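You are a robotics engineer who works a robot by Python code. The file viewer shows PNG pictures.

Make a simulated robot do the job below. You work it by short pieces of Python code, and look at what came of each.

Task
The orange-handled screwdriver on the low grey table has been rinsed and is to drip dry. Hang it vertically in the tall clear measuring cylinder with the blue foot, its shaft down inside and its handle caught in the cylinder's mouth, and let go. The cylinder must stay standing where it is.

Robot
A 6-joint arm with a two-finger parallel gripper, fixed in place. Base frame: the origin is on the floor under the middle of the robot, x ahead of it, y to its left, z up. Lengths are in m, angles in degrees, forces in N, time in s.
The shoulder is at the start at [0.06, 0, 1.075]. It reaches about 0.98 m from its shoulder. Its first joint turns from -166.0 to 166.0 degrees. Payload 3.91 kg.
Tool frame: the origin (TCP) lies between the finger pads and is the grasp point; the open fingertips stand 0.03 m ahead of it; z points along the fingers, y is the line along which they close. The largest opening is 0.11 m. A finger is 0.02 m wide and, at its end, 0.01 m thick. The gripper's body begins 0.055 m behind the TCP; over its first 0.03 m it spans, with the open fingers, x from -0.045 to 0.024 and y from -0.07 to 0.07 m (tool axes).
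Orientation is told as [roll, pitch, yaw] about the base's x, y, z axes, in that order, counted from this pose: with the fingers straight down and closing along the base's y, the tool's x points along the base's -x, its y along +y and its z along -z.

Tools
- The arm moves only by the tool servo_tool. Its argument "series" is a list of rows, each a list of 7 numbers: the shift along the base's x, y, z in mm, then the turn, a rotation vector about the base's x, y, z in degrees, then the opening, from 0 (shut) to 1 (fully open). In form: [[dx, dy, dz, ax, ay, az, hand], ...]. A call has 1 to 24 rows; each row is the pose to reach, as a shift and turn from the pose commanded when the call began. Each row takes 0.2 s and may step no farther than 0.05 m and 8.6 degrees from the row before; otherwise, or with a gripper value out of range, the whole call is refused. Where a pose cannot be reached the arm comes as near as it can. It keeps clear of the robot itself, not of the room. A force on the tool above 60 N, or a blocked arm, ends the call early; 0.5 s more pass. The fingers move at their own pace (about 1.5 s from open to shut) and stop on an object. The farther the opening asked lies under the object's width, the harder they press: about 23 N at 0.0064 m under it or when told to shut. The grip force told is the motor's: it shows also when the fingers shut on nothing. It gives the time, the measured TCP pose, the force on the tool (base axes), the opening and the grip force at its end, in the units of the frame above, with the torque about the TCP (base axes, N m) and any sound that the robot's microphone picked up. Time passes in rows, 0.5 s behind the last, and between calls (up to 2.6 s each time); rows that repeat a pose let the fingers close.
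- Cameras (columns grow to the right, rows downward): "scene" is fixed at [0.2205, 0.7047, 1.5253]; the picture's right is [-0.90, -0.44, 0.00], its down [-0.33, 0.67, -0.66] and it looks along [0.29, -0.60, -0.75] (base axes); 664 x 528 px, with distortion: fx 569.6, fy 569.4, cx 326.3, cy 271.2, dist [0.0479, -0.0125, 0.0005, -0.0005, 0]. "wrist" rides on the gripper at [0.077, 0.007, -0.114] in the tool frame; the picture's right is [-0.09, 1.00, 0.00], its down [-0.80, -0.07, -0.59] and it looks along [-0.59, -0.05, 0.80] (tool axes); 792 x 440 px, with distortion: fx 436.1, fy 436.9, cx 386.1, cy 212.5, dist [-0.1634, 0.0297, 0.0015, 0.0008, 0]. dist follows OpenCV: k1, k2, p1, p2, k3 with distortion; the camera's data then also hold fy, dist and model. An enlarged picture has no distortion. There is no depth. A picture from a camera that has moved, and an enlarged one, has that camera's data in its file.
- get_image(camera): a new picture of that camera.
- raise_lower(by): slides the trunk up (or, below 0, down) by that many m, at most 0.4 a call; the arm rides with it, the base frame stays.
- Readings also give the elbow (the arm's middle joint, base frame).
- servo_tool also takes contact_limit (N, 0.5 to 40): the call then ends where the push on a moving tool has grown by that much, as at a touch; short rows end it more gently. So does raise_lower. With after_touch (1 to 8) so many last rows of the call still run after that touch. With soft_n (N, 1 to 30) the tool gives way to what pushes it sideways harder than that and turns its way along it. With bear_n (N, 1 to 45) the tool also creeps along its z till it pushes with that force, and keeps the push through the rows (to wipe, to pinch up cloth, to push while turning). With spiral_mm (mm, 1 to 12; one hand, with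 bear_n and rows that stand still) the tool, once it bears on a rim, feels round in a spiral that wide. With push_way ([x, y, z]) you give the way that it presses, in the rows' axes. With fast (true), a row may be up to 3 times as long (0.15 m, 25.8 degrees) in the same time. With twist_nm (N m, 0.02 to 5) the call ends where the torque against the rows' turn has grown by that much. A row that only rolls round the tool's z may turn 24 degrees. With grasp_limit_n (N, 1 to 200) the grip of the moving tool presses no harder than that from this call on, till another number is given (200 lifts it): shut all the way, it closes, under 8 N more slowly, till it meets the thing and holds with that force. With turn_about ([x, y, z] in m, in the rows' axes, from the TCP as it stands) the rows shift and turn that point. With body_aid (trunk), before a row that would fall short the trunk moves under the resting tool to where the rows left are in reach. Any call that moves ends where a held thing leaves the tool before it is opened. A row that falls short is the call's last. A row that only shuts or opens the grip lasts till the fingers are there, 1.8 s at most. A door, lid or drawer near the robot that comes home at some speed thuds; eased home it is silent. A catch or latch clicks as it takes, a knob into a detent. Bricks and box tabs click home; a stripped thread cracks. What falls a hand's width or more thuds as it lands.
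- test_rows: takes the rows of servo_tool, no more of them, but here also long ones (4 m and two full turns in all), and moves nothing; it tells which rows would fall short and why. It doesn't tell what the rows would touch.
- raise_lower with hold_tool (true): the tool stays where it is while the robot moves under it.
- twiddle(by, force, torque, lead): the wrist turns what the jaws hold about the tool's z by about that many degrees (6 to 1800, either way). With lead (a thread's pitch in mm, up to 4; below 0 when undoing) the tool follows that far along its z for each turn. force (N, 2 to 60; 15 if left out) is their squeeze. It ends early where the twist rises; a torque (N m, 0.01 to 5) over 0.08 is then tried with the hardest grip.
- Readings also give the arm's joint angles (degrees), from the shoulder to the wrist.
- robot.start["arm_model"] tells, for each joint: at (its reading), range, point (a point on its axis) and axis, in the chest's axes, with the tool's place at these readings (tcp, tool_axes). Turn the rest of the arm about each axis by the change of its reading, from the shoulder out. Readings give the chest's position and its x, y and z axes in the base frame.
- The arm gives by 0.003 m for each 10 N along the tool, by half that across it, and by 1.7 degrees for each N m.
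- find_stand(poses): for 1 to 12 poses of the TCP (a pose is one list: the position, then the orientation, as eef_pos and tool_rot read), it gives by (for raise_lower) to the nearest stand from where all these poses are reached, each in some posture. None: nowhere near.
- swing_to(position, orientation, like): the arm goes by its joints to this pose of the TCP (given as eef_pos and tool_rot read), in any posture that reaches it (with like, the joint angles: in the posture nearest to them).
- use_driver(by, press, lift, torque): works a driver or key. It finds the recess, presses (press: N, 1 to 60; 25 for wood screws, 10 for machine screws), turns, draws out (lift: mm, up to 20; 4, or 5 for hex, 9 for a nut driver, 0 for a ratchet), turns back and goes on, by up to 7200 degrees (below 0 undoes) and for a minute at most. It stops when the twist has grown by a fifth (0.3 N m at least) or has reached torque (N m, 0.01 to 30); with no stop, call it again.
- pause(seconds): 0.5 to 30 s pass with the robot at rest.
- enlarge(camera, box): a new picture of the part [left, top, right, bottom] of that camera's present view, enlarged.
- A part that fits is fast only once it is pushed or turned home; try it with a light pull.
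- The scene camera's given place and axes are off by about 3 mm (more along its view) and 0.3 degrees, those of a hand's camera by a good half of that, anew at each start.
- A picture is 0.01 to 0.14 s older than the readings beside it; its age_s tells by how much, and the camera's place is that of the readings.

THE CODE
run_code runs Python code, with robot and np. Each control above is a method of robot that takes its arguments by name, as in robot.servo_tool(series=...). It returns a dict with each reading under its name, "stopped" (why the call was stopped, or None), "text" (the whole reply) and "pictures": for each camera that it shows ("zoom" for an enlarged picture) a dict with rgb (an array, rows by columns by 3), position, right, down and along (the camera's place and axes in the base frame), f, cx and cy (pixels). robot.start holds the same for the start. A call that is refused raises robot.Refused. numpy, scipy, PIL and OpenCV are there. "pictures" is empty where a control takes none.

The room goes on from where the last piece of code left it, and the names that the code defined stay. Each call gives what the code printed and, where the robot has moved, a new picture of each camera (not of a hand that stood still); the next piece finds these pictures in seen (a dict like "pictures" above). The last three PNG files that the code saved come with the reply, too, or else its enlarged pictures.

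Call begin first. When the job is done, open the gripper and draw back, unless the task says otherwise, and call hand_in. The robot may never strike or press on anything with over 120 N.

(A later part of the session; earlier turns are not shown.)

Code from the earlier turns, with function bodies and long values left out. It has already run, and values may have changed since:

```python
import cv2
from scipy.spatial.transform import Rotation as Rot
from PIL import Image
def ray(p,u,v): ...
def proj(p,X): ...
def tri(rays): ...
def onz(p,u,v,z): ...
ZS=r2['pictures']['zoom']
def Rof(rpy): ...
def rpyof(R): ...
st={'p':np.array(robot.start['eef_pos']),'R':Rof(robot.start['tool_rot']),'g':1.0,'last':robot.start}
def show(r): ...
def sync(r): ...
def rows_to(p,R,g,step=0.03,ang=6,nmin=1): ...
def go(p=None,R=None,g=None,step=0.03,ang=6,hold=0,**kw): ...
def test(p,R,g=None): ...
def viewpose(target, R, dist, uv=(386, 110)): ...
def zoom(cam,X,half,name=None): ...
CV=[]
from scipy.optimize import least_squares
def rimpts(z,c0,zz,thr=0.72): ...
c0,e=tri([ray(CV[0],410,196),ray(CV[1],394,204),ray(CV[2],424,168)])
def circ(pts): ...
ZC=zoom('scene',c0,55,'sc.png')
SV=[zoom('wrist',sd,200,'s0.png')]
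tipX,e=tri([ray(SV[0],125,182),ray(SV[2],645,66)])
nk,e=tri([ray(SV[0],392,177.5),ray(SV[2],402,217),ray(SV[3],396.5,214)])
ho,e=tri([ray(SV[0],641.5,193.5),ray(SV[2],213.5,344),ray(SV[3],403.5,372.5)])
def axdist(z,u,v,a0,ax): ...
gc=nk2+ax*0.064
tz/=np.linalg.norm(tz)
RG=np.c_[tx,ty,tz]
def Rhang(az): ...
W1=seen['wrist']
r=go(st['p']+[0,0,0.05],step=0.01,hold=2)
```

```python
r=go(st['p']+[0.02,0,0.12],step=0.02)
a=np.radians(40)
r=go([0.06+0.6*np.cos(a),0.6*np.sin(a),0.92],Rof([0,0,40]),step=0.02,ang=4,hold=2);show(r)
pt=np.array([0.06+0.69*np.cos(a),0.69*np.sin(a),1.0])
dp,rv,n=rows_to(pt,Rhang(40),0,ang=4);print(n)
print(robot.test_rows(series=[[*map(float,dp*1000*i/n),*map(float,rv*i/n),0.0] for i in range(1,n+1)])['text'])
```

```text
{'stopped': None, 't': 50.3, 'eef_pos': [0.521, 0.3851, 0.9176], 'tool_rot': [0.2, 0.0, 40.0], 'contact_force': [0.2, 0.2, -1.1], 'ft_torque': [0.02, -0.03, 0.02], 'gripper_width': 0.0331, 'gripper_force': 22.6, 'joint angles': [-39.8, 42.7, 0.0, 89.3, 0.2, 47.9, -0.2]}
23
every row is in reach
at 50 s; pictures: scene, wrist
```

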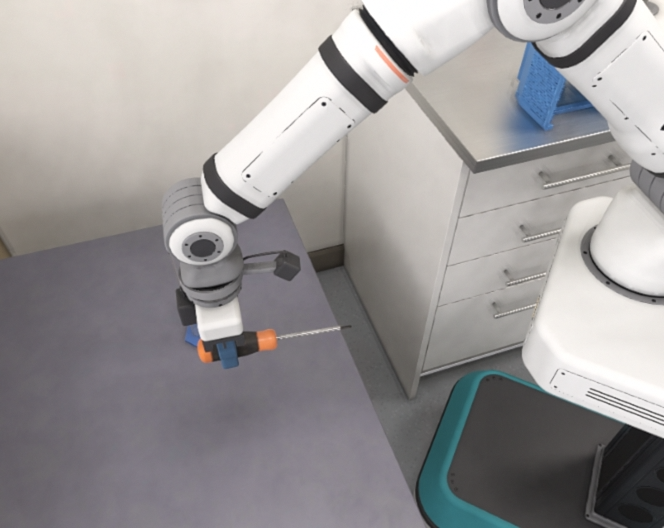

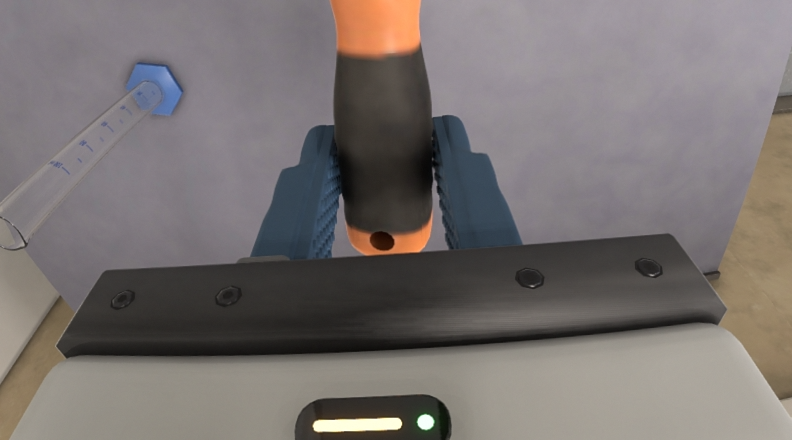

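```python
HV=[]
def handview(name,half=100,off=(0.06,0,0.015)):
    rr=robot.pause(seconds=0.6);p=np.array(rr['eef_pos']);R=Rof(rr['tool_rot'])
    z=zoom('scene',p+R@np.array(off),half,name);HV.append((z,p,R));return z
handview('h0.png')
r=go(pt,Rhang(40),ang=4,hold=1);show(r)
handview('h1.png')
```

```text
{'stopped': None, 't': 55.9, 'eef_pos': [0.5899, 0.4429, 0.9978], 'tool_rot': [96.5, -89.9, -56.5], 'contact_force': [0.2, 0.0, -1.1], 'ft_torque': [0.01, 0.05, -0.01], 'gripper_width': 0.0331, 'gripper_force': 22.8, 'joint angles': [-39.9, 45.7, 0.0, 112.4, -0.2, -68.1, 0.2]}
at 57 s; pictures: scene, wrist, h0.png, h1.png
```

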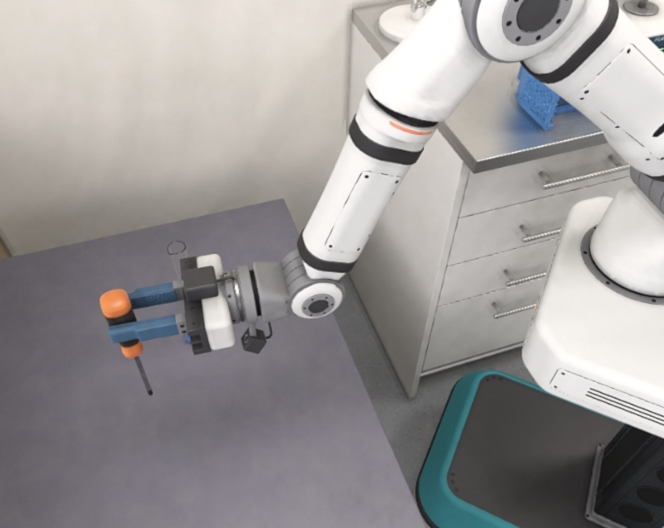

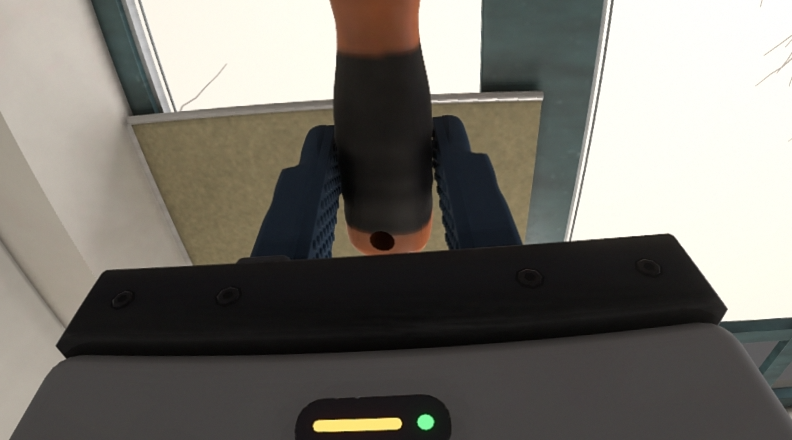

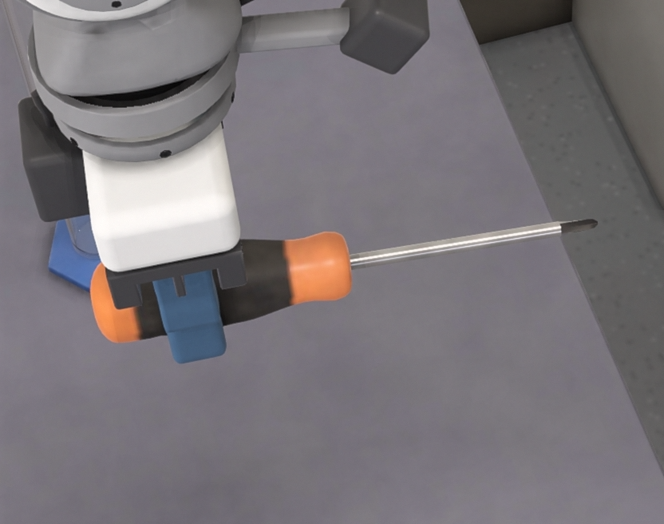

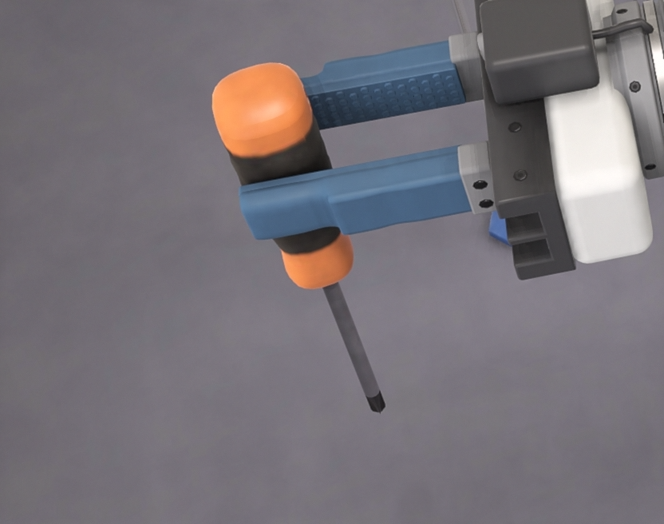

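```python
mouth=np.array([0.7297,0.226,0.845])
tipT=np.array([0.164,0,0.0155]);neckT=np.array([0.062,0,0.0155])
r=go(st['p']+[0,0,0.07],step=0.02)
def above(az,h):
    R=Rhang(az);return mouth+[0,0,h]-R@tipT,R
p,R=above(40,0.05);test(p,R)
r=go(p,R,step=0.02,hold=2);show(r)
handview('h2.png',half=70,off=(0.13,0,0.015))
for az in (0,85):
    test(*above(az,0.05))
```

```text
pose err 0.0039838850406447215 t: 57.8
eef_pos: [0.5897, 0.4404, 1.0678]
tool_rot: [31.8, -89.8, 8.2]
contact_force: [0.0, 0.5, -1.9]
ft_torque: [0.0, -0.03, -0.02]
gripper_width: 0.0331
gripper_force: 23.1
joint angles: [-39.6, 36.8, 0.0, 113.9, -0.5, -60.6, 0.3]
elbow: [0.2661, 0.174, 1.3721]
joints allow a turn about the tool's z of: [170.0, -170.0]
trunk travel left (down, up): [-0.5, 0.11]
chest position: [-0.0007, -0.0004, 1.074]
chest axes: [[1.0, 0.0, -0.0003], [0.0, 1.0, -0.0002], [0.0003, 0.0002, 1.0]]
every row is in reach
{'stopped': None, 't': 61.0, 'eef_pos': [0.7171, 0.2162, 1.0579], 'tool_rot': [37.7, -89.9, 2.4], 'contact_force': [-0.8, 0.1, -0.7], 'ft_torque': [0.01, 0.02, -0.04], 'gripper_width': 0.033, 'gripper_force': 23.1, 'joint angles': [-9.6, 39.9, 0.0, 109.3, -34.4, -63.8, 16.9]}
every row is in reach
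every row is in reach
at 62 s; pictures: scene, wrist, h2.png
```

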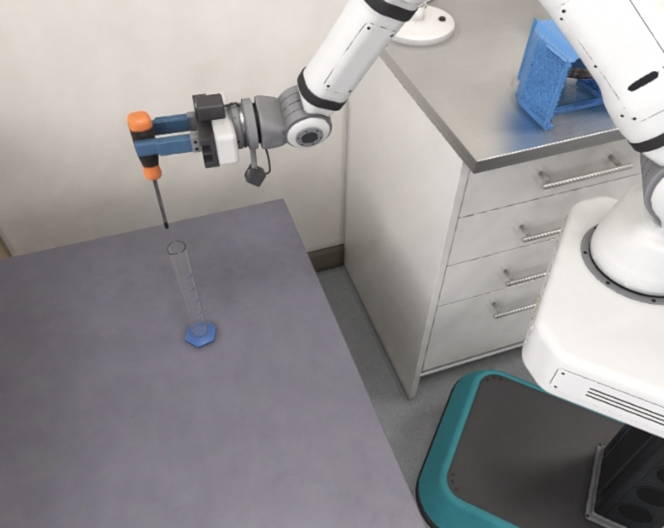

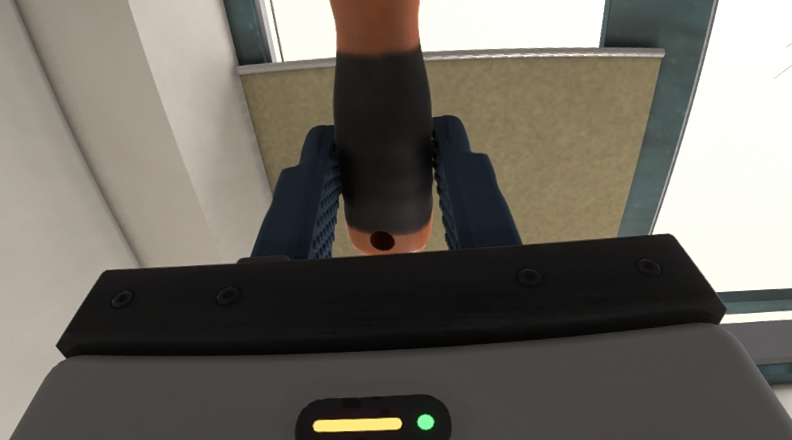

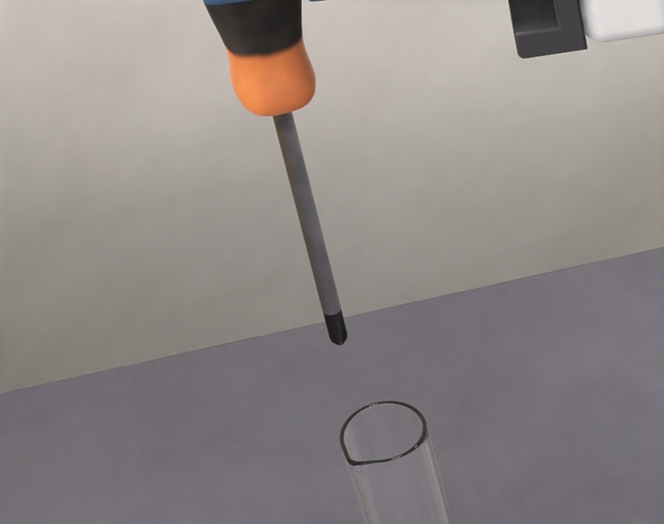

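```python
import warnings;warnings.filterwarnings('ignore')
r=go(*above(0,0.05),ang=4,hold=2);show(r)
handview('h3.png',half=70,off=(0.13,0,0.015))
r=go(*above(40,0.05),ang=4)
r=go(*above(85,0.05),ang=4,hold=2);show(r)
handview('h4.png',half=70,off=(0.13,0,0.015))
```

```text
{'stopped': None, 't': 64.3, 'eef_pos': [0.7143, 0.2248, 1.0585], 'tool_rot': [-52.0, -89.9, 52.2], 'contact_force': [-0.1, 0.2, -1.1], 'ft_torque': [0.01, 0.04, -0.02], 'gripper_width': 0.033, 'gripper_force': 23.0, 'joint angles': [-26.5, 39.6, 0.0, 110.3, 29.8, -63.2, -14.5]}
{'stopped': None, 't': 70.4, 'eef_pos': [0.7297, 0.2113, 1.0571], 'tool_rot': [-107.0, -89.8, -168.0], 'contact_force': [-0.6, 0.1, -0.7], 'ft_torque': [0.02, -0.02, -0.03], 'gripper_width': 0.033, 'gripper_force': 23.6, 'joint angles': [-0.6, 54.8, 0.0, 76.8, -86.1, -85.8, 48.0]}
at 71 s; pictures: scene, wrist, h3.png, h4.png
```

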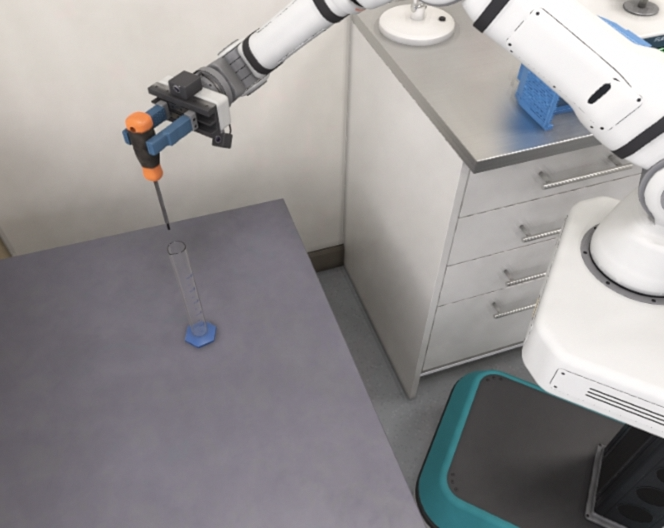

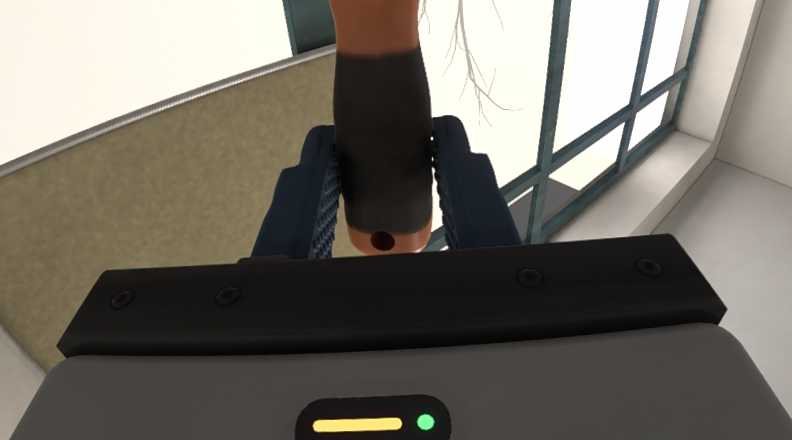

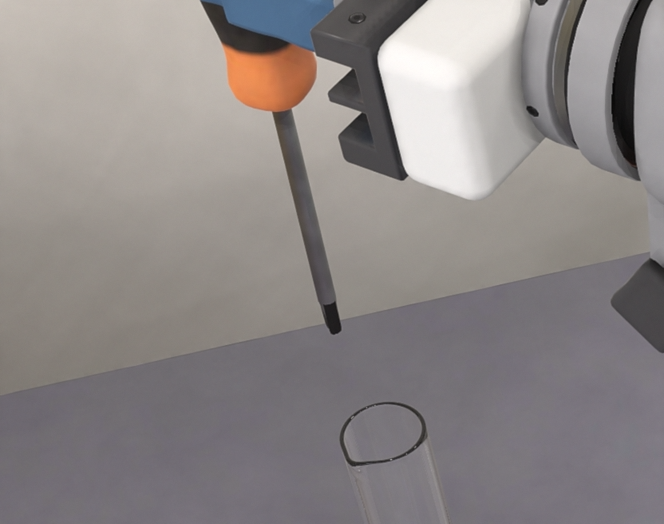

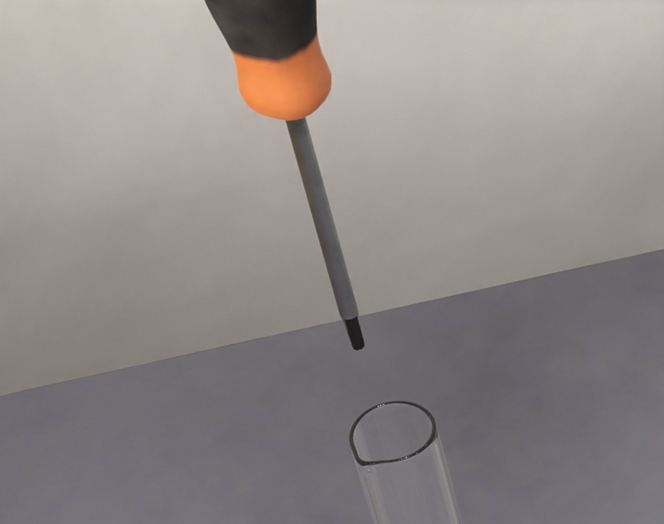

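```python
tipobs=[(598,222.5),(379.5,412),(339,345),(336.5,333),(359,349)]
shobs=[(352,261),(331,287),(282.5,115),(282,111),(295.5,121)]
# rim centre pixels
def rimcentre(z,c,thr):
    pp=rimpts(z,c,c[2],thr); cc=circ(np.array([onz(z,*q.mean(0),c[2]) for q in pp])); return proj(z,[cc[0],cc[1],c[2]]),cc
mpx=[rimcentre(z,c0,0.72)[0] for z in CV]; spx,cc=rimcentre(ZC,mouth,0.8);print(cc)
def corrS(z,q):
    D=Rot.from_rotvec(q[3:]).as_matrix();o=dict(z);o['position']=z['position']+q[:3]
    for k in('right','down','along'):o[k]=D@z[k]
    return o
def corrW(z,q):
    C=np.c_[z['right'],z['down'],z['along']];C2=C@Rot.from_rotvec(q[3:]).as_matrix();o=dict(z)
    o['position']=z['position']+C@q[:3];o['right'],o['down'],o['along']=C2.T;return o
def perr(z,uv,X):
    o,d=ray(z,*uv);return np.cross(X-o,d)
ZS0=ZS
def res(x):
    qs,qw,M,T,N2,tp,nkk,hol=x[:6],x[6:12],x[12:15],x[15:18],x[18:20],x[20:23],x[23:26],x[26:29]
    N=np.array([0.062,*N2]);out=[qs[:3]/0.003,qs[3:]/np.radians(0.3),qw[:3]/0.002,qw[3:]/np.radians(0.2)]
    for (z,p,R),t,s in zip(HV,tipobs,shobs):
        zc=corrS(z,qs);out.append(perr(zc,t,p+R@T)/0.0007)
        a=R@(T-N);a/=np.linalg.norm(a);out.append([axdist(zc,*s,p+R@N,a)[1]/0.0005])
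    for z,u in zip(CV,mpx): out.append(perr(corrW(z,qw),u,M)/0.0005)
    out.append(perr(corrS(ZC,qs),spx,M)/0.0005)
    for i,u in [(0,(125,182)),(2,(645,66))]: out.append(perr(corrW(SV[i],qw),u,tp)/0.0008)
    out.append(perr(corrS(ZS0,qs),(449,45),tp)/0.001)
    for i,u in [(0,(392,177.5)),(2,(402,217)),(3,(396.5,214))]: out.append(perr(corrW(SV[i],qw),u,nkk)/0.001)
    out.append([(nkk[2]-0.607)/0.0012])
    for z,u in [(SV[0],(641.5,193.5)),(SV[2],(213.5,344)),(SV[3],(403.5,372.5)),(W1,(387,214))]: out.append(perr(corrW(z,qw),u,hol)/0.0006)
    out.append(perr(corrS(ZS0,qs),(231,402.5),hol)/0.0007)
    return np.concatenate([np.ravel(o) for o in out])
x0=np.r_[np.zeros(12),mouth,tipT,neckT[1:],tipX,nk,ho]
s=least_squares(res,x0,x_scale=0.001);x=s.x
sd_=np.sqrt(np.diag(np.linalg.inv(s.jac.T@s.jac)))
print('qs',x[:3],np.degrees(x[3:6]),'qw',x[6:9],np.degrees(x[9:12]))
print('mouth',x[12:15],sd_[12:15],'tip',x[15:18],sd_[15:18],'neck',x[18:20],sd_[18:20]);print(x[20:],2*s.cost,np.abs(s.fun).max())
```

```text
[0.7308 0.2218 0.0144]
qs [-0.0004  0.0011 -0.0013] [0.0724 0.2063 0.2596] qw [-0.001   0.0015  0.0017] [0.0374 0.2477 0.0037]
mouth [0.7297 0.2261 0.8419] [0.0003 0.0003 0.001 ] tip [0.1681 0.0047 0.0218] [0.0007 0.0006 0.0005] neck [0.002  0.0192] [0.0005 0.0007]
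[0.3684 0.2262 0.5991 0.3734 0.328  0.6064 0.3793 0.4159 0.6246] 21.03921272321525 1.5342041969326063
at 71 s; pictures: none, as the robot has not moved
```

```python
QS=x[:6].copy();QW=x[6:12].copy();mouth=x[12:15].copy();tipT=x[15:18].copy();neckT=np.array([0.0645,*x[18:20]])
aT=(tipT-np.array([0.062,*x[18:20]]));aT/=np.linalg.norm(aT)
def Rvert(az):
    R=Rhang(az);a=R@aT;n=np.cross(a,[0,0,-1.]);return Rot.from_rotvec(n/np.linalg.norm(n)*np.arcsin(np.linalg.norm(n))).as_matrix()@R
def state(r=None):
    r=r or st['last'];p=np.array(r['eef_pos']);R=Rof(r['tool_rot'])
    print('tip-mouth mm',((p+R@tipT-mouth)*1000).round(1),'neck-mouth',((p+R@neckT-mouth)*1000).round(1),'F',r['contact_force'],r.get('mean force'),'w',r['gripper_width']);return p,R
RV=Rvert(40)
r=go(mouth+[0,0,0.045]-RV@tipT,RV,ang=4,hold=2);state()
r=go(mouth+[0,0,0.015]-RV@tipT,RV,step=0.005,hold=3);p,R=state()
def overlay(name,half=55,c=None):
    rr=robot.pause(seconds=0.6);p,R=state(rr)
    z=zoom('scene',mouth+[0,0,0.02] if c is None else c,half);zc=corrS(z,QS);im=z['rgb'].copy()
    for h in np.arange(-0.12,0.14,0.01): cv2.circle(im,tuple(np.round(proj(zc,mouth+[0,0,h])).astype(int).tolist()),1,(0,255,0),-1)
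    for X in (p+R@tipT,p+R@neckT): cv2.circle(im,tuple(np.round(proj(zc,X)).astype(int).tolist()),2,(255,0,0),-1)
    Image.fromarray(im).save(name);return z
overlay('o.png');
```

```text
pose err 0.0035952227521841916 t: 73.9
eef_pos: [0.7169, 0.2149, 1.0521]
tool_rot: [-43.3, -88.3, 83.1]
contact_force: [1.0, -0.4, -1.4]
mean force: [0.17, -0.2, -0.68]
ft_torque: [0.0, -0.03, 0.0]
gripper_width: 0.033
gripper_force: 23.1
joint angles: [-9.4, 40.0, 0.0, 109.5, -34.7, -62.7, 15.6]
elbow: [0.3425, 0.0447, 1.3574]
joints allow a turn about the tool's z of: [150.0, -180.0]
trunk travel left (down, up): [-0.5, 0.11]
chest position: [-0.0007, -0.0006, 1.074]
chest axes: [[1.0, 0.0, -0.0003], [0.0, 1.0, 0.0], [0.0003, 0.0, 1.0]]
tip-mouth mm [ 0.3  1.4 41.5] neck-mouth [  0.4   0.7 145.2] F [1.0, -0.4, -1.4] [0.17, -0.2, -0.68] w 0.033
tip-mouth mm [ 1.2 -0.4 14.2] neck-mouth [  1.4  -0.8 117.9] F [0.0, -0.2, -1.0] [0.06, 0.01, -0.78] w 0.033
tip-mouth mm [ 1.2  0.2 14.3] neck-mouth [  1.3  -0.6 118. ] F [0.3, -0.4, -0.6] [-0.12, -0.13, -0.56] w 0.0331
at 77 s; pictures: scene, wrist, o.png
```

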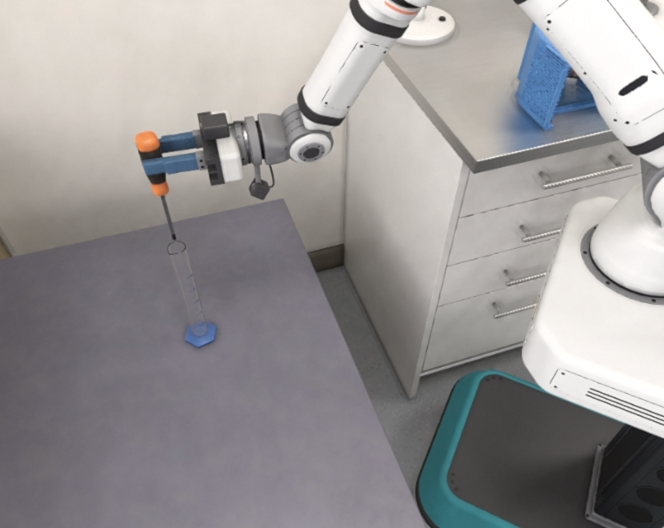

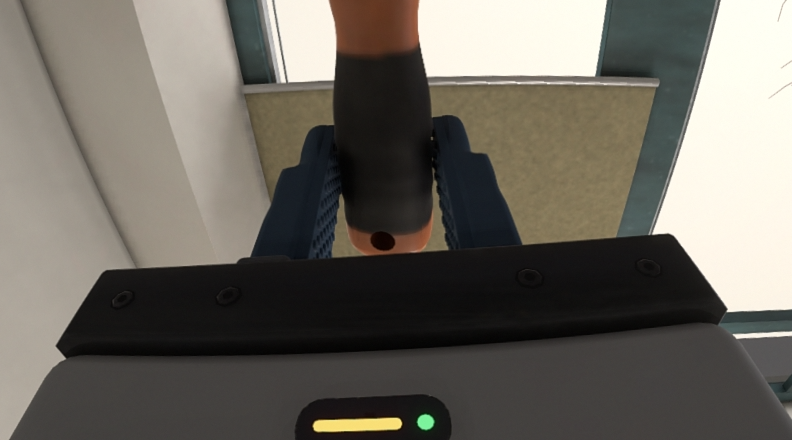

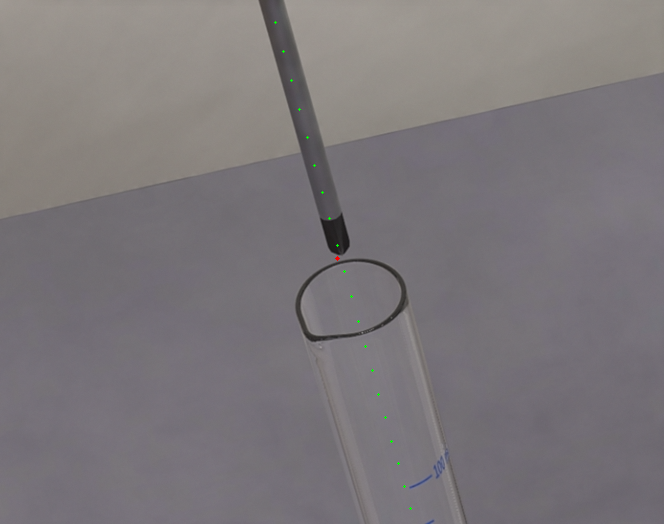

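```python
r=go(st['p']+[0,0,-0.04],step=0.004,contact_limit=3);state()
overlay('o1.png')
if not r['stopped']:
    r=go(mouth+[0,0,0.015]-RV@neckT,RV,step=0.004,contact_limit=3);state()
    overlay('o2.png');
```

```text
tip-mouth mm [  0.4  -0.1 -26.3] neck-mouth [ 0.6 -0.7 77.4] F [0.5, 1.1, -0.3] None w 0.0331
tip-mouth mm [  0.3  -0.1 -26.1] neck-mouth [ 0.5 -0.6 77.6] F [-0.8, 0.2, -0.6] [0.14, -0.39, -0.92] w 0.0331
tip-mouth mm [ -0.6  -0.3 -90. ] neck-mouth [-0.4 -1.  13.7] F [0.0, 0.1, -1.5] None w 0.0331
tip-mouth mm [ -0.6  -0.2 -90.4] neck-mouth [-0.4 -0.8 13.3] F [-0.3, 0.8, -1.1] [-0.18, -0.2, -1.03] w 0.0331
at 84 s; pictures: scene, wrist, o1.png, o2.png
```

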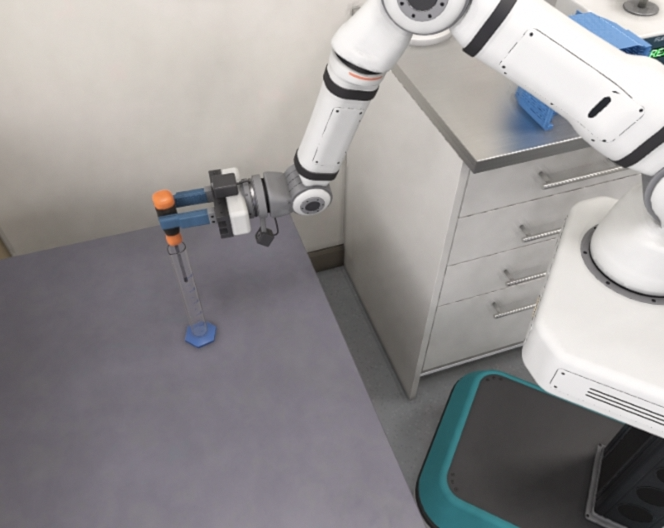

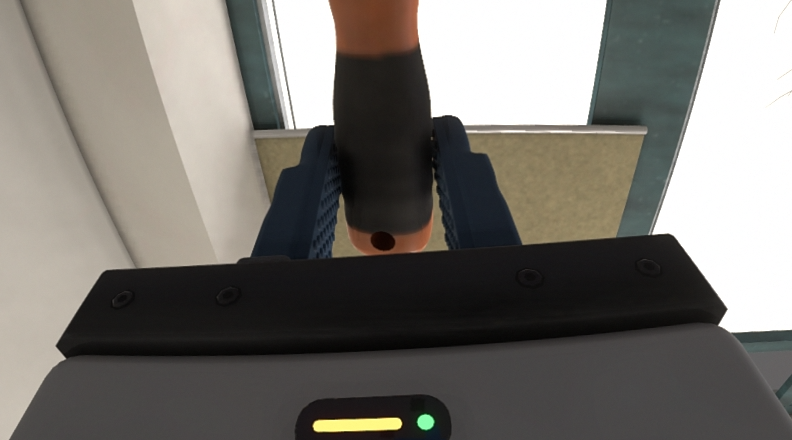

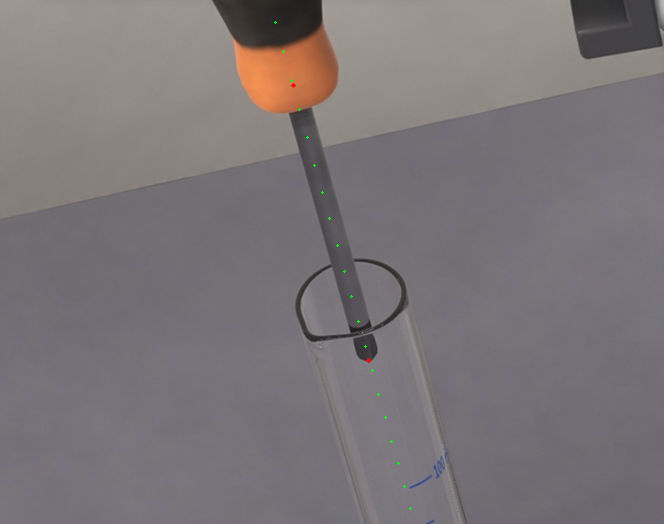

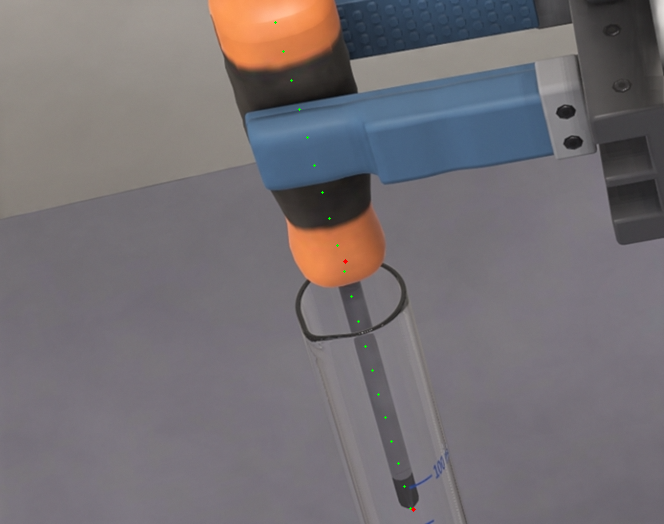

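```python
r=go(st['p']+[0.0004,0.0007,-0.011],step=0.001,contact_limit=2.5);state()
overlay('o1.png')
if not r['stopped']:
    r=go(st['p']+[0,0,-0.008],step=0.0005,contact_limit=2.5);state()
    overlay('o2.png');
```

```text
tip-mouth mm [   1.2   -0.1 -101.7] neck-mouth [ 1.4 -0.7  2. ] F [0.3, -0.1, -1.0] None w 0.0331
tip-mouth mm [   1.2    0.2 -101.7] neck-mouth [ 1.4 -0.6  2. ] F [0.4, 0.1, -1.4] [0.34, -0.08, -0.57] w 0.0331
STOP t: 90.5
eef_pos: [0.7151, 0.2149, 0.905]
tool_rot: [-44.5, -88.5, 84.5]
contact_force: [-0.4, 0.2, 2.2]
ft_torque: [-0.01, 0.02, -0.03]
gripper_width: 0.0331
gripper_force: 22.4
joint angles: [-9.5, 58.5, 0.0, 104.2, -31.7, -73.9, 7.8]
elbow: [0.416, 0.0598, 1.2534]
joints allow a turn about the tool's z of: [160.0, -180.0]
trunk travel left (down, up): [-0.5, 0.11]
chest position: [-0.0009, -0.0006, 1.0741]
chest axes: [[1.0, 0.0, -0.0001], [0.0, 1.0, 0.0], [0.0001, 0.0, 1.0]]
stopped in row 13: the force on the tool changed by as much as was asked; the commanded pose now lies on the row's line, as far along as the tool got
tip-mouth mm [  -1.4    2.  -105.5] neck-mouth [-1.3  1.  -1.8] F [-0.4, 0.2, 2.2] None w 0.0331
tip-mouth mm [   0.1    0.9 -106. ] neck-mouth [ 0.1  0.2 -2.3] F [0.4, -0.1, 0.7] [-0.34, -0.16, 0.9] w 0.0331
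at 91 s; pictures: scene, wrist, o1.png, o2.png
```

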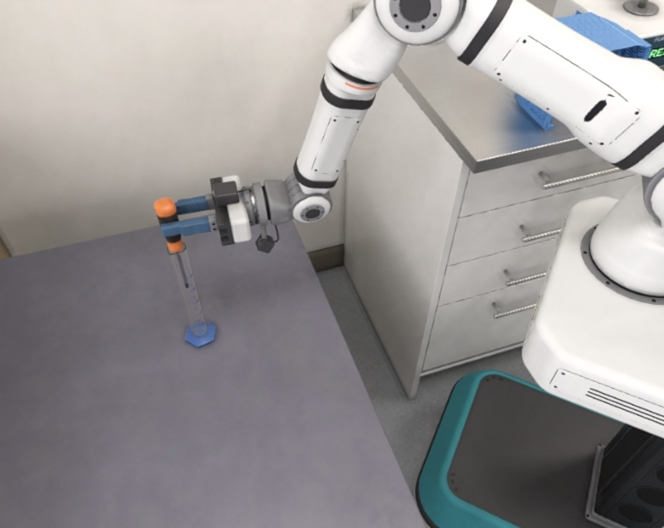

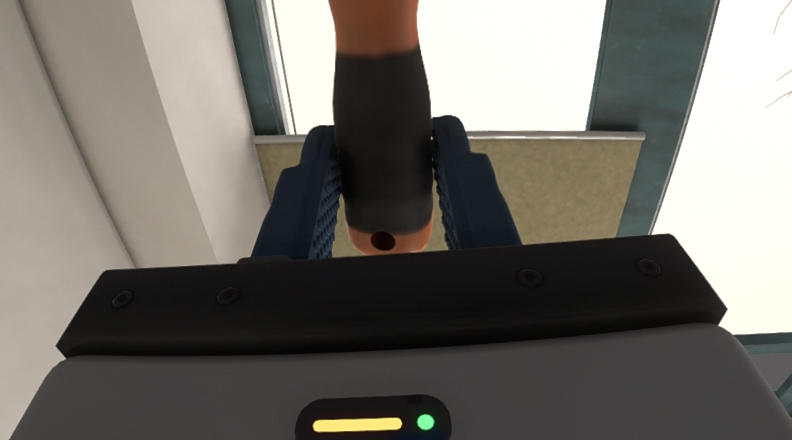

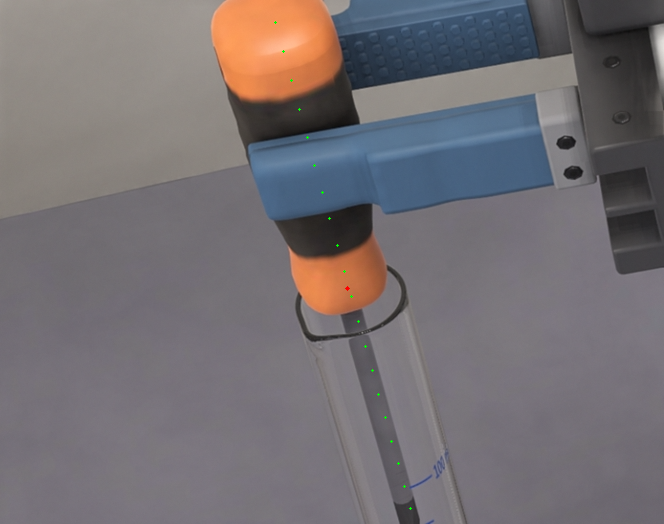

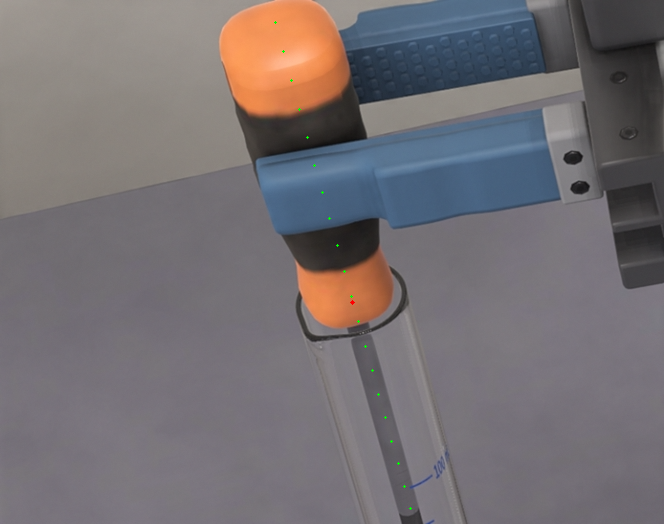

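```python
rr=robot.pause(seconds=3);p,R=state(rr);print(rr['ft_torque'])
z=zoom('scene',mouth+[0,0,0.005],28,'m.png');zc=corrS(z,QS)
def collar(zc):
    im=zc['rgb'].astype(int);m=((im[...,0]-im[...,2])>50)
    vs,us=np.nonzero(m)
    D=np.c_[(us-zc['cx'])/zc['f'],(vs-zc['cy'])/zc['f'],np.ones(len(us))]@np.array([zc['right'],zc['down'],zc['along']])
    h=(mouth-zc['position'])*[1,1,0];L=np.linalg.norm(h);h/=L;rt=np.cross(h,[0,0,1.])
    t=L/(D@h);lat=t*(D@rt);zz=zc['position'][2]+t*D[:,2]-mouth[2]
    for z0 in np.arange(-0.016,0.022,0.003):
        k=(abs(zz-z0)<0.0004)
        if k.sum()>5: print(round(z0*1000),'left %.1f right %.1f mid %.2f w %.1f'%(lat[k].min()*1e3,lat[k].max()*1e3,(lat[k].min()+lat[k].max())*500,np.ptp(lat[k])*1e3))
    print('lowest',zz.min()); return h,rt
hd,rt=collar(zc);print(hd,rt)
```

```text
tip-mouth mm [   0.1    0.9 -106. ] neck-mouth [ 0.1  0.2 -2.3] F [0.6, -0.9, 0.5] [0.26, -0.01, 0.92] w 0.0331
[-0.02, -0.01, 0.0]
-10 left -7.1 right 5.8 mid -0.62 w 12.9
-7 left -10.0 right 9.1 mid -0.45 w 19.1
-4 left -11.3 right 10.5 mid -0.44 w 21.8
-1 left -12.0 right 11.2 mid -0.43 w 23.2
2 left -12.6 right 11.6 mid -0.51 w 24.2
5 left -12.8 right 11.7 mid -0.53 w 24.6
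8 left -12.9 right 11.5 mid -0.68 w 24.4
11 left -12.5 right 11.1 mid -0.70 w 23.6
14 left -12.2 right 10.7 mid -0.76 w 22.9
17 left -11.8 right -11.2 mid -11.47 w 0.6
lowest -0.01108242978622398
[ 0.7281 -0.6855 -0.    ] [-0.6855 -0.7281  0.    ]
at 94 s; pictures: scene, wrist, m.png
```

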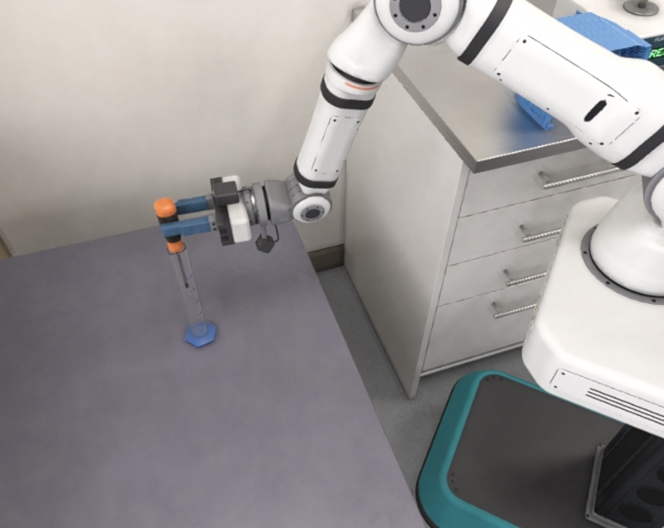

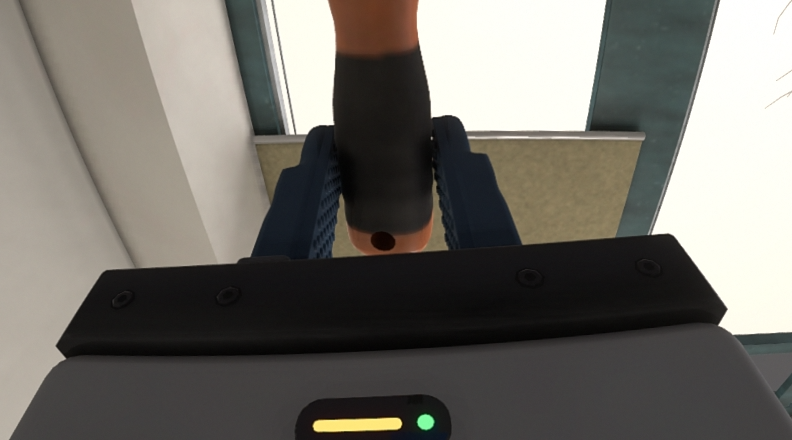

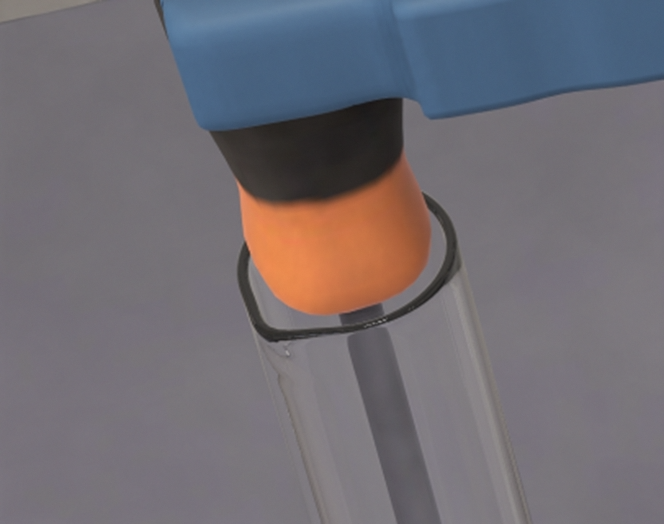

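```python
r=go(st['p']+[0,0,0.003],step=0.001,hold=1);state()
r=go(st['p']-hd*0.0012+rt*0.0005,hold=4);state()
r=go(st['p']+[0,0,-0.009],step=0.0004,contact_limit=2.5);state()
rr=robot.pause(seconds=2);state(rr)
z=zoom('scene',mouth+[0,0,0.005],28,'m.png');collar(corrS(z,QS));
```

```text
pose err 0.003082207001484509 t: 95.3
eef_pos: [0.718, 0.2139, 0.9077]
tool_rot: [-42.9, -88.3, 82.6]
contact_force: [0.1, 0.7, -0.7]
ft_torque: [0.0, 0.02, -0.06]
gripper_width: 0.0328
gripper_force: 23.2
joint angles: [-9.4, 58.2, 0.0, 104.4, -31.9, -73.7, 7.9]
elbow: [0.4164, 0.0567, 1.2563]
joints allow a turn about the tool's z of: [160.0, -180.0]
trunk travel left (down, up): [-0.5, 0.11]
chest position: [-0.0007, -0.0005, 1.074]
chest axes: [[1.0, 0.0, -0.0003], [0.0, 1.0, -0.0001], [0.0003, 0.0001, 1.0]]
tip-mouth mm [   1.4    0.4 -102.9] neck-mouth [ 1.5 -0.3  0.8] F [0.1, 0.7, -0.7] None w 0.0328
tip-mouth mm [  -0.2    0.4 -103. ] neck-mouth [-0.1 -0.1  0.7] F [0.2, -0.2, -1.3] [0.12, -0.17, -0.54] w 0.0328
STOP t: 99.5
eef_pos: [0.7156, 0.2156, 0.9048]
tool_rot: [-46.2, -88.3, 86.2]
contact_force: [0.1, 0.7, 1.8]
ft_torque: [0.01, -0.04, 0.0]
gripper_width: 0.0328
gripper_force: 22.7
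joint angles: [-9.6, 58.5, 0.0, 104.4, -31.6, -74.1, 7.6]
elbow: [0.4162, 0.0606, 1.2519]
joints allow a turn about the tool's z of: [160.0, -180.0]
trunk travel left (down, up): [-0.5, 0.11]
chest position: [-0.0008, -0.0006, 1.074]
chest axes: [[1.0, 0.0, -0.0001], [0.0, 1.0, 0.0], [0.0001, 0.0, 1.0]]
stopped in row 13: the force on the tool changed by as much as was asked; the commanded pose now lies on the row's line, as far along as the tool got
tip-mouth mm [  -0.8    2.1 -105.8] neck-mouth [-0.8  1.4 -2. ] F [0.1, 0.7, 1.8] None w 0.0328
tip-mouth mm [  -0.8    2.1 -105.8] neck-mouth [-0.8  1.4 -2.1] F [0.7, -0.3, 2.3] [0.32, -0.35, 0.92] w 0.0328
-10 left -7.8 right 6.4 mid -0.70 w 14.2
-7 left -10.3 right 9.2 mid -0.53 w 19.5
-4 left -11.6 right 10.5 mid -0.57 w 22.1
-1 left -12.2 right 11.2 mid -0.54 w 23.4
2 left -12.8 right 11.6 mid -0.59 w 24.4
5 left -12.9 right 11.6 mid -0.64 w 24.6
8 left -13.0 right 11.4 mid -0.81 w 24.4
11 left -12.6 right 11.1 mid -0.78 w 23.7
14 left -12.2 right 10.6 mid -0.81 w 22.8
17 left -11.9 right -11.3 mid -11.60 w 0.6
lowest -0.011511529364074513
at 102 s; pictures: scene, wrist, m.png
```

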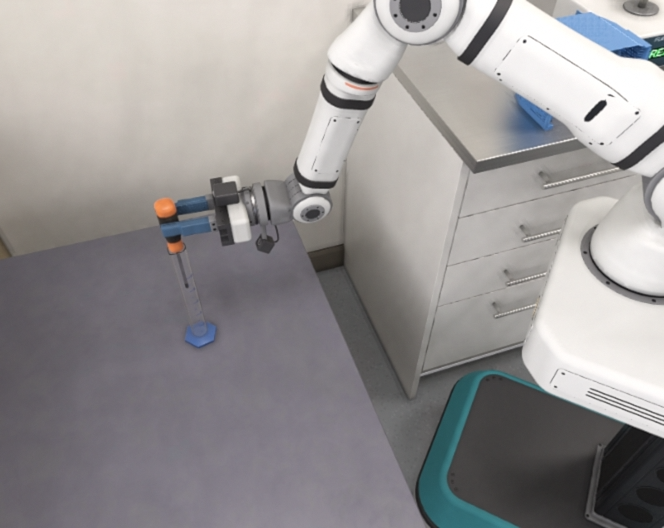

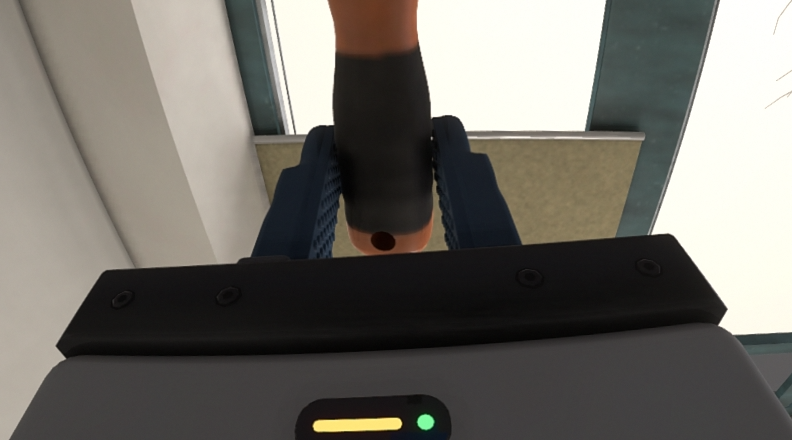

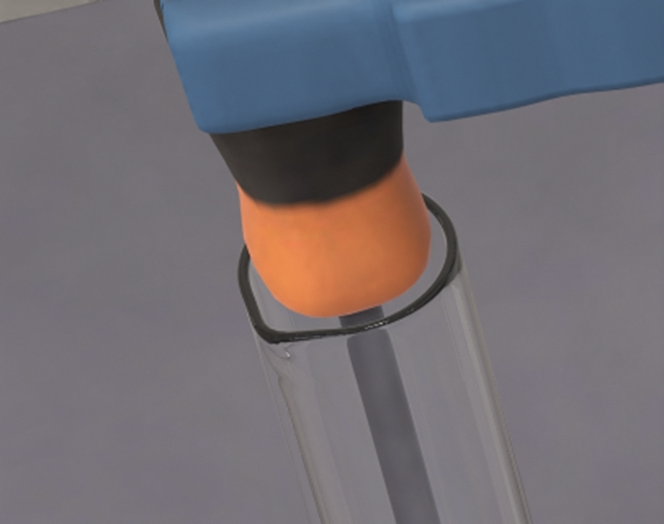

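```python
r=go(g=0.29,hold=3);show(r)
r=go(g=0.35,hold=5);show(r);print(r['text'])
rr=robot.pause(seconds=1.5);state(rr)
overlay('o1.png',half=75,c=mouth+[0,0,-0.01]);
```

```text
{'stopped': None, 't': 102.7, 'eef_pos': [0.7159, 0.2155, 0.9047], 'tool_rot': [-48.1, -88.3, 88.1], 'contact_force': [0.2, 0.0, 1.1], 'ft_torque': [0.01, -0.06, 0.01], 'gripper_width': 0.0334, 'gripper_force': 6.4, 'joint angles': [-9.5, 58.5, 0.0, 104.4, -31.6, -74.1, 7.6]}
{'stopped': None, 't': 104.2, 'eef_pos': [0.7161, 0.2155, 0.9045], 'tool_rot': [-47.8, -88.3, 87.7], 'contact_force': [0.4, 0.8, -0.1], 'ft_torque': [0.0, -0.01, 0.01], 'gripper_width': 0.0385, 'gripper_force': 0.1, 'joint angles': [-9.5, 58.5, 0.0, 104.3, -31.6, -74.1, 7.6]}
t: 104.2
eef_pos: [0.7161, 0.2155, 0.9045]
tool_rot: [-47.8, -88.3, 87.7]
contact_force: [0.4, 0.8, -0.1]
mean force: [0.07, -0.14, 0.17]
ft_torque: [0.0, -0.01, 0.01]
gripper_width: 0.0385
gripper_force: 0.1
joint angles: [-9.5, 58.5, 0.0, 104.3, -31.6, -74.1, 7.6]
elbow: [0.4159, 0.058, 1.2503]
joints allow a turn about the tool's z of: [160.0, -180.0]
trunk travel left (down, up): [-0.5, 0.11]
chest position: [-0.0008, -0.0006, 1.074]
chest axes: [[1.0, 0.0, -0.0002], [0.0, 1.0, 0.0], [0.0002, 0.0, 1.0]]
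tip-mouth mm [  -0.1    2.  -106.2] neck-mouth [-0.2  1.3 -2.4] F [-1.2, -0.4, -0.7] [0.01, 0.2, -0.1] w 0.0385
tip-mouth mm [  -0.1    2.  -106.2] neck-mouth [-0.2  1.3 -2.4] F [-0.5, 0.2, -1.1] [0.24, -0.07, 0.03] w 0.0385
at 106 s; pictures: scene, wrist, o1.png
```

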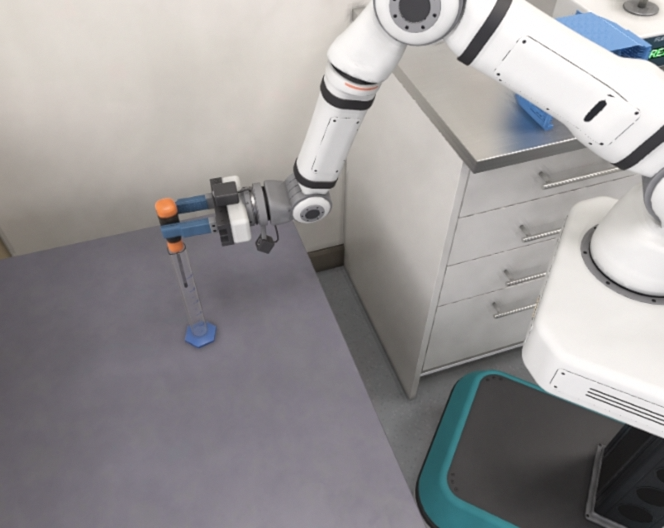

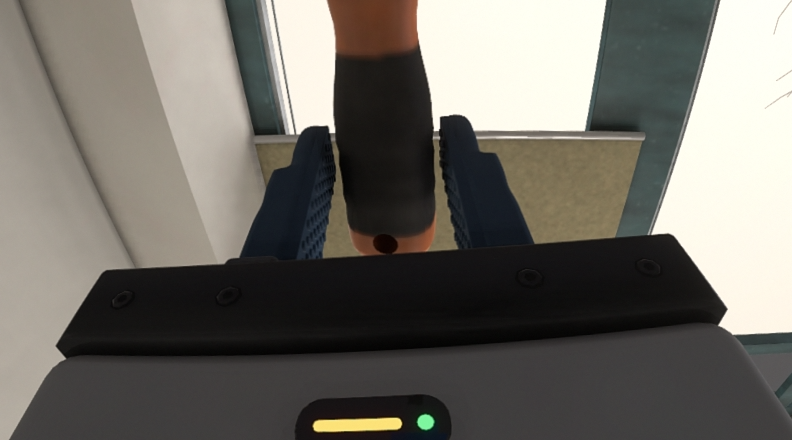

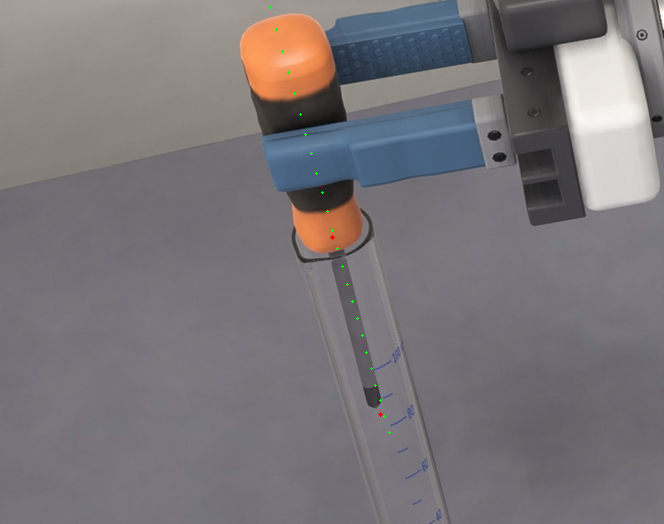

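```python
r=go(g=0.6,hold=4)
r=go(g=1.0,hold=4)
back=-np.array([np.cos(np.radians(40)),np.sin(np.radians(40)),0])
r=go(st['p']+back*0.06,step=0.008)
r=go(st['p']+back*0.07+[0,0,-0.02],step=0.015,hold=2);show(r)
rr=robot.pause(seconds=5);print(rr['text'])
z=zoom('scene',mouth+[0,0,-0.06],115,'f1.png')
```

```text
pose err 0.003707361075176803 t: 111.7
eef_pos: [0.6714, 0.174, 0.906]
tool_rot: [-46.1, -88.3, 85.8]
contact_force: [0.9, -0.1, 0.5]
ft_torque: [0.01, 0.01, 0.01]
gripper_width: 0.1099
gripper_force: 0.0
joint angles: [-5.5, 56.0, 0.0, 113.7, -34.8, -80.3, 4.6]
elbow: [0.4119, 0.0332, 1.2686]
joints allow a turn about the tool's z of: [160.0, -170.0]
trunk travel left (down, up): [-0.5, 0.11]
chest position: [-0.0008, -0.0006, 1.074]
chest axes: [[1.0, 0.0, -0.0002], [0.0, 1.0, 0.0], [0.0002, 0.0, 1.0]]
{'stopped': None, 't': 113.3, 'eef_pos': [0.6157, 0.1313, 0.8836], 'tool_rot': [-46.6, -88.3, 86.4], 'contact_force': [0.1, 0.4, 0.2], 'ft_torque': [-0.02, 0.01, 0.0], 'gripper_width': 0.1099, 'gripper_force': 0.0, 'joint angles': [0.0, 57.4, 0.0, 122.0, -39.9, -88.4, -0.9]}
t: 118.3
eef_pos: [0.616, 0.1314, 0.8838]
tool_rot: [-46.8, -88.3, 86.5]
contact_force: [-0.1, 0.3, -0.5]
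mean force: [0.07, 0.04, -0.15]
ft_torque: [0.02, 0.03, 0.02]
gripper_width: 0.1099
gripper_force: 0.0
joint angles: [0.0, 57.4, 0.0, 122.0, -39.9, -88.4, -0.9]
elbow: [0.4163, -0.0003, 1.2618]
trunk travel left (down, up): [-0.5, 0.11]
chest position: [-0.0008, -0.0006, 1.074]
chest axes: [[1.0, 0.0, -0.0002], [0.0, 1.0, 0.0], [0.0002, 0.0, 1.0]]
at 118 s; pictures: scene, wrist, f1.png
```

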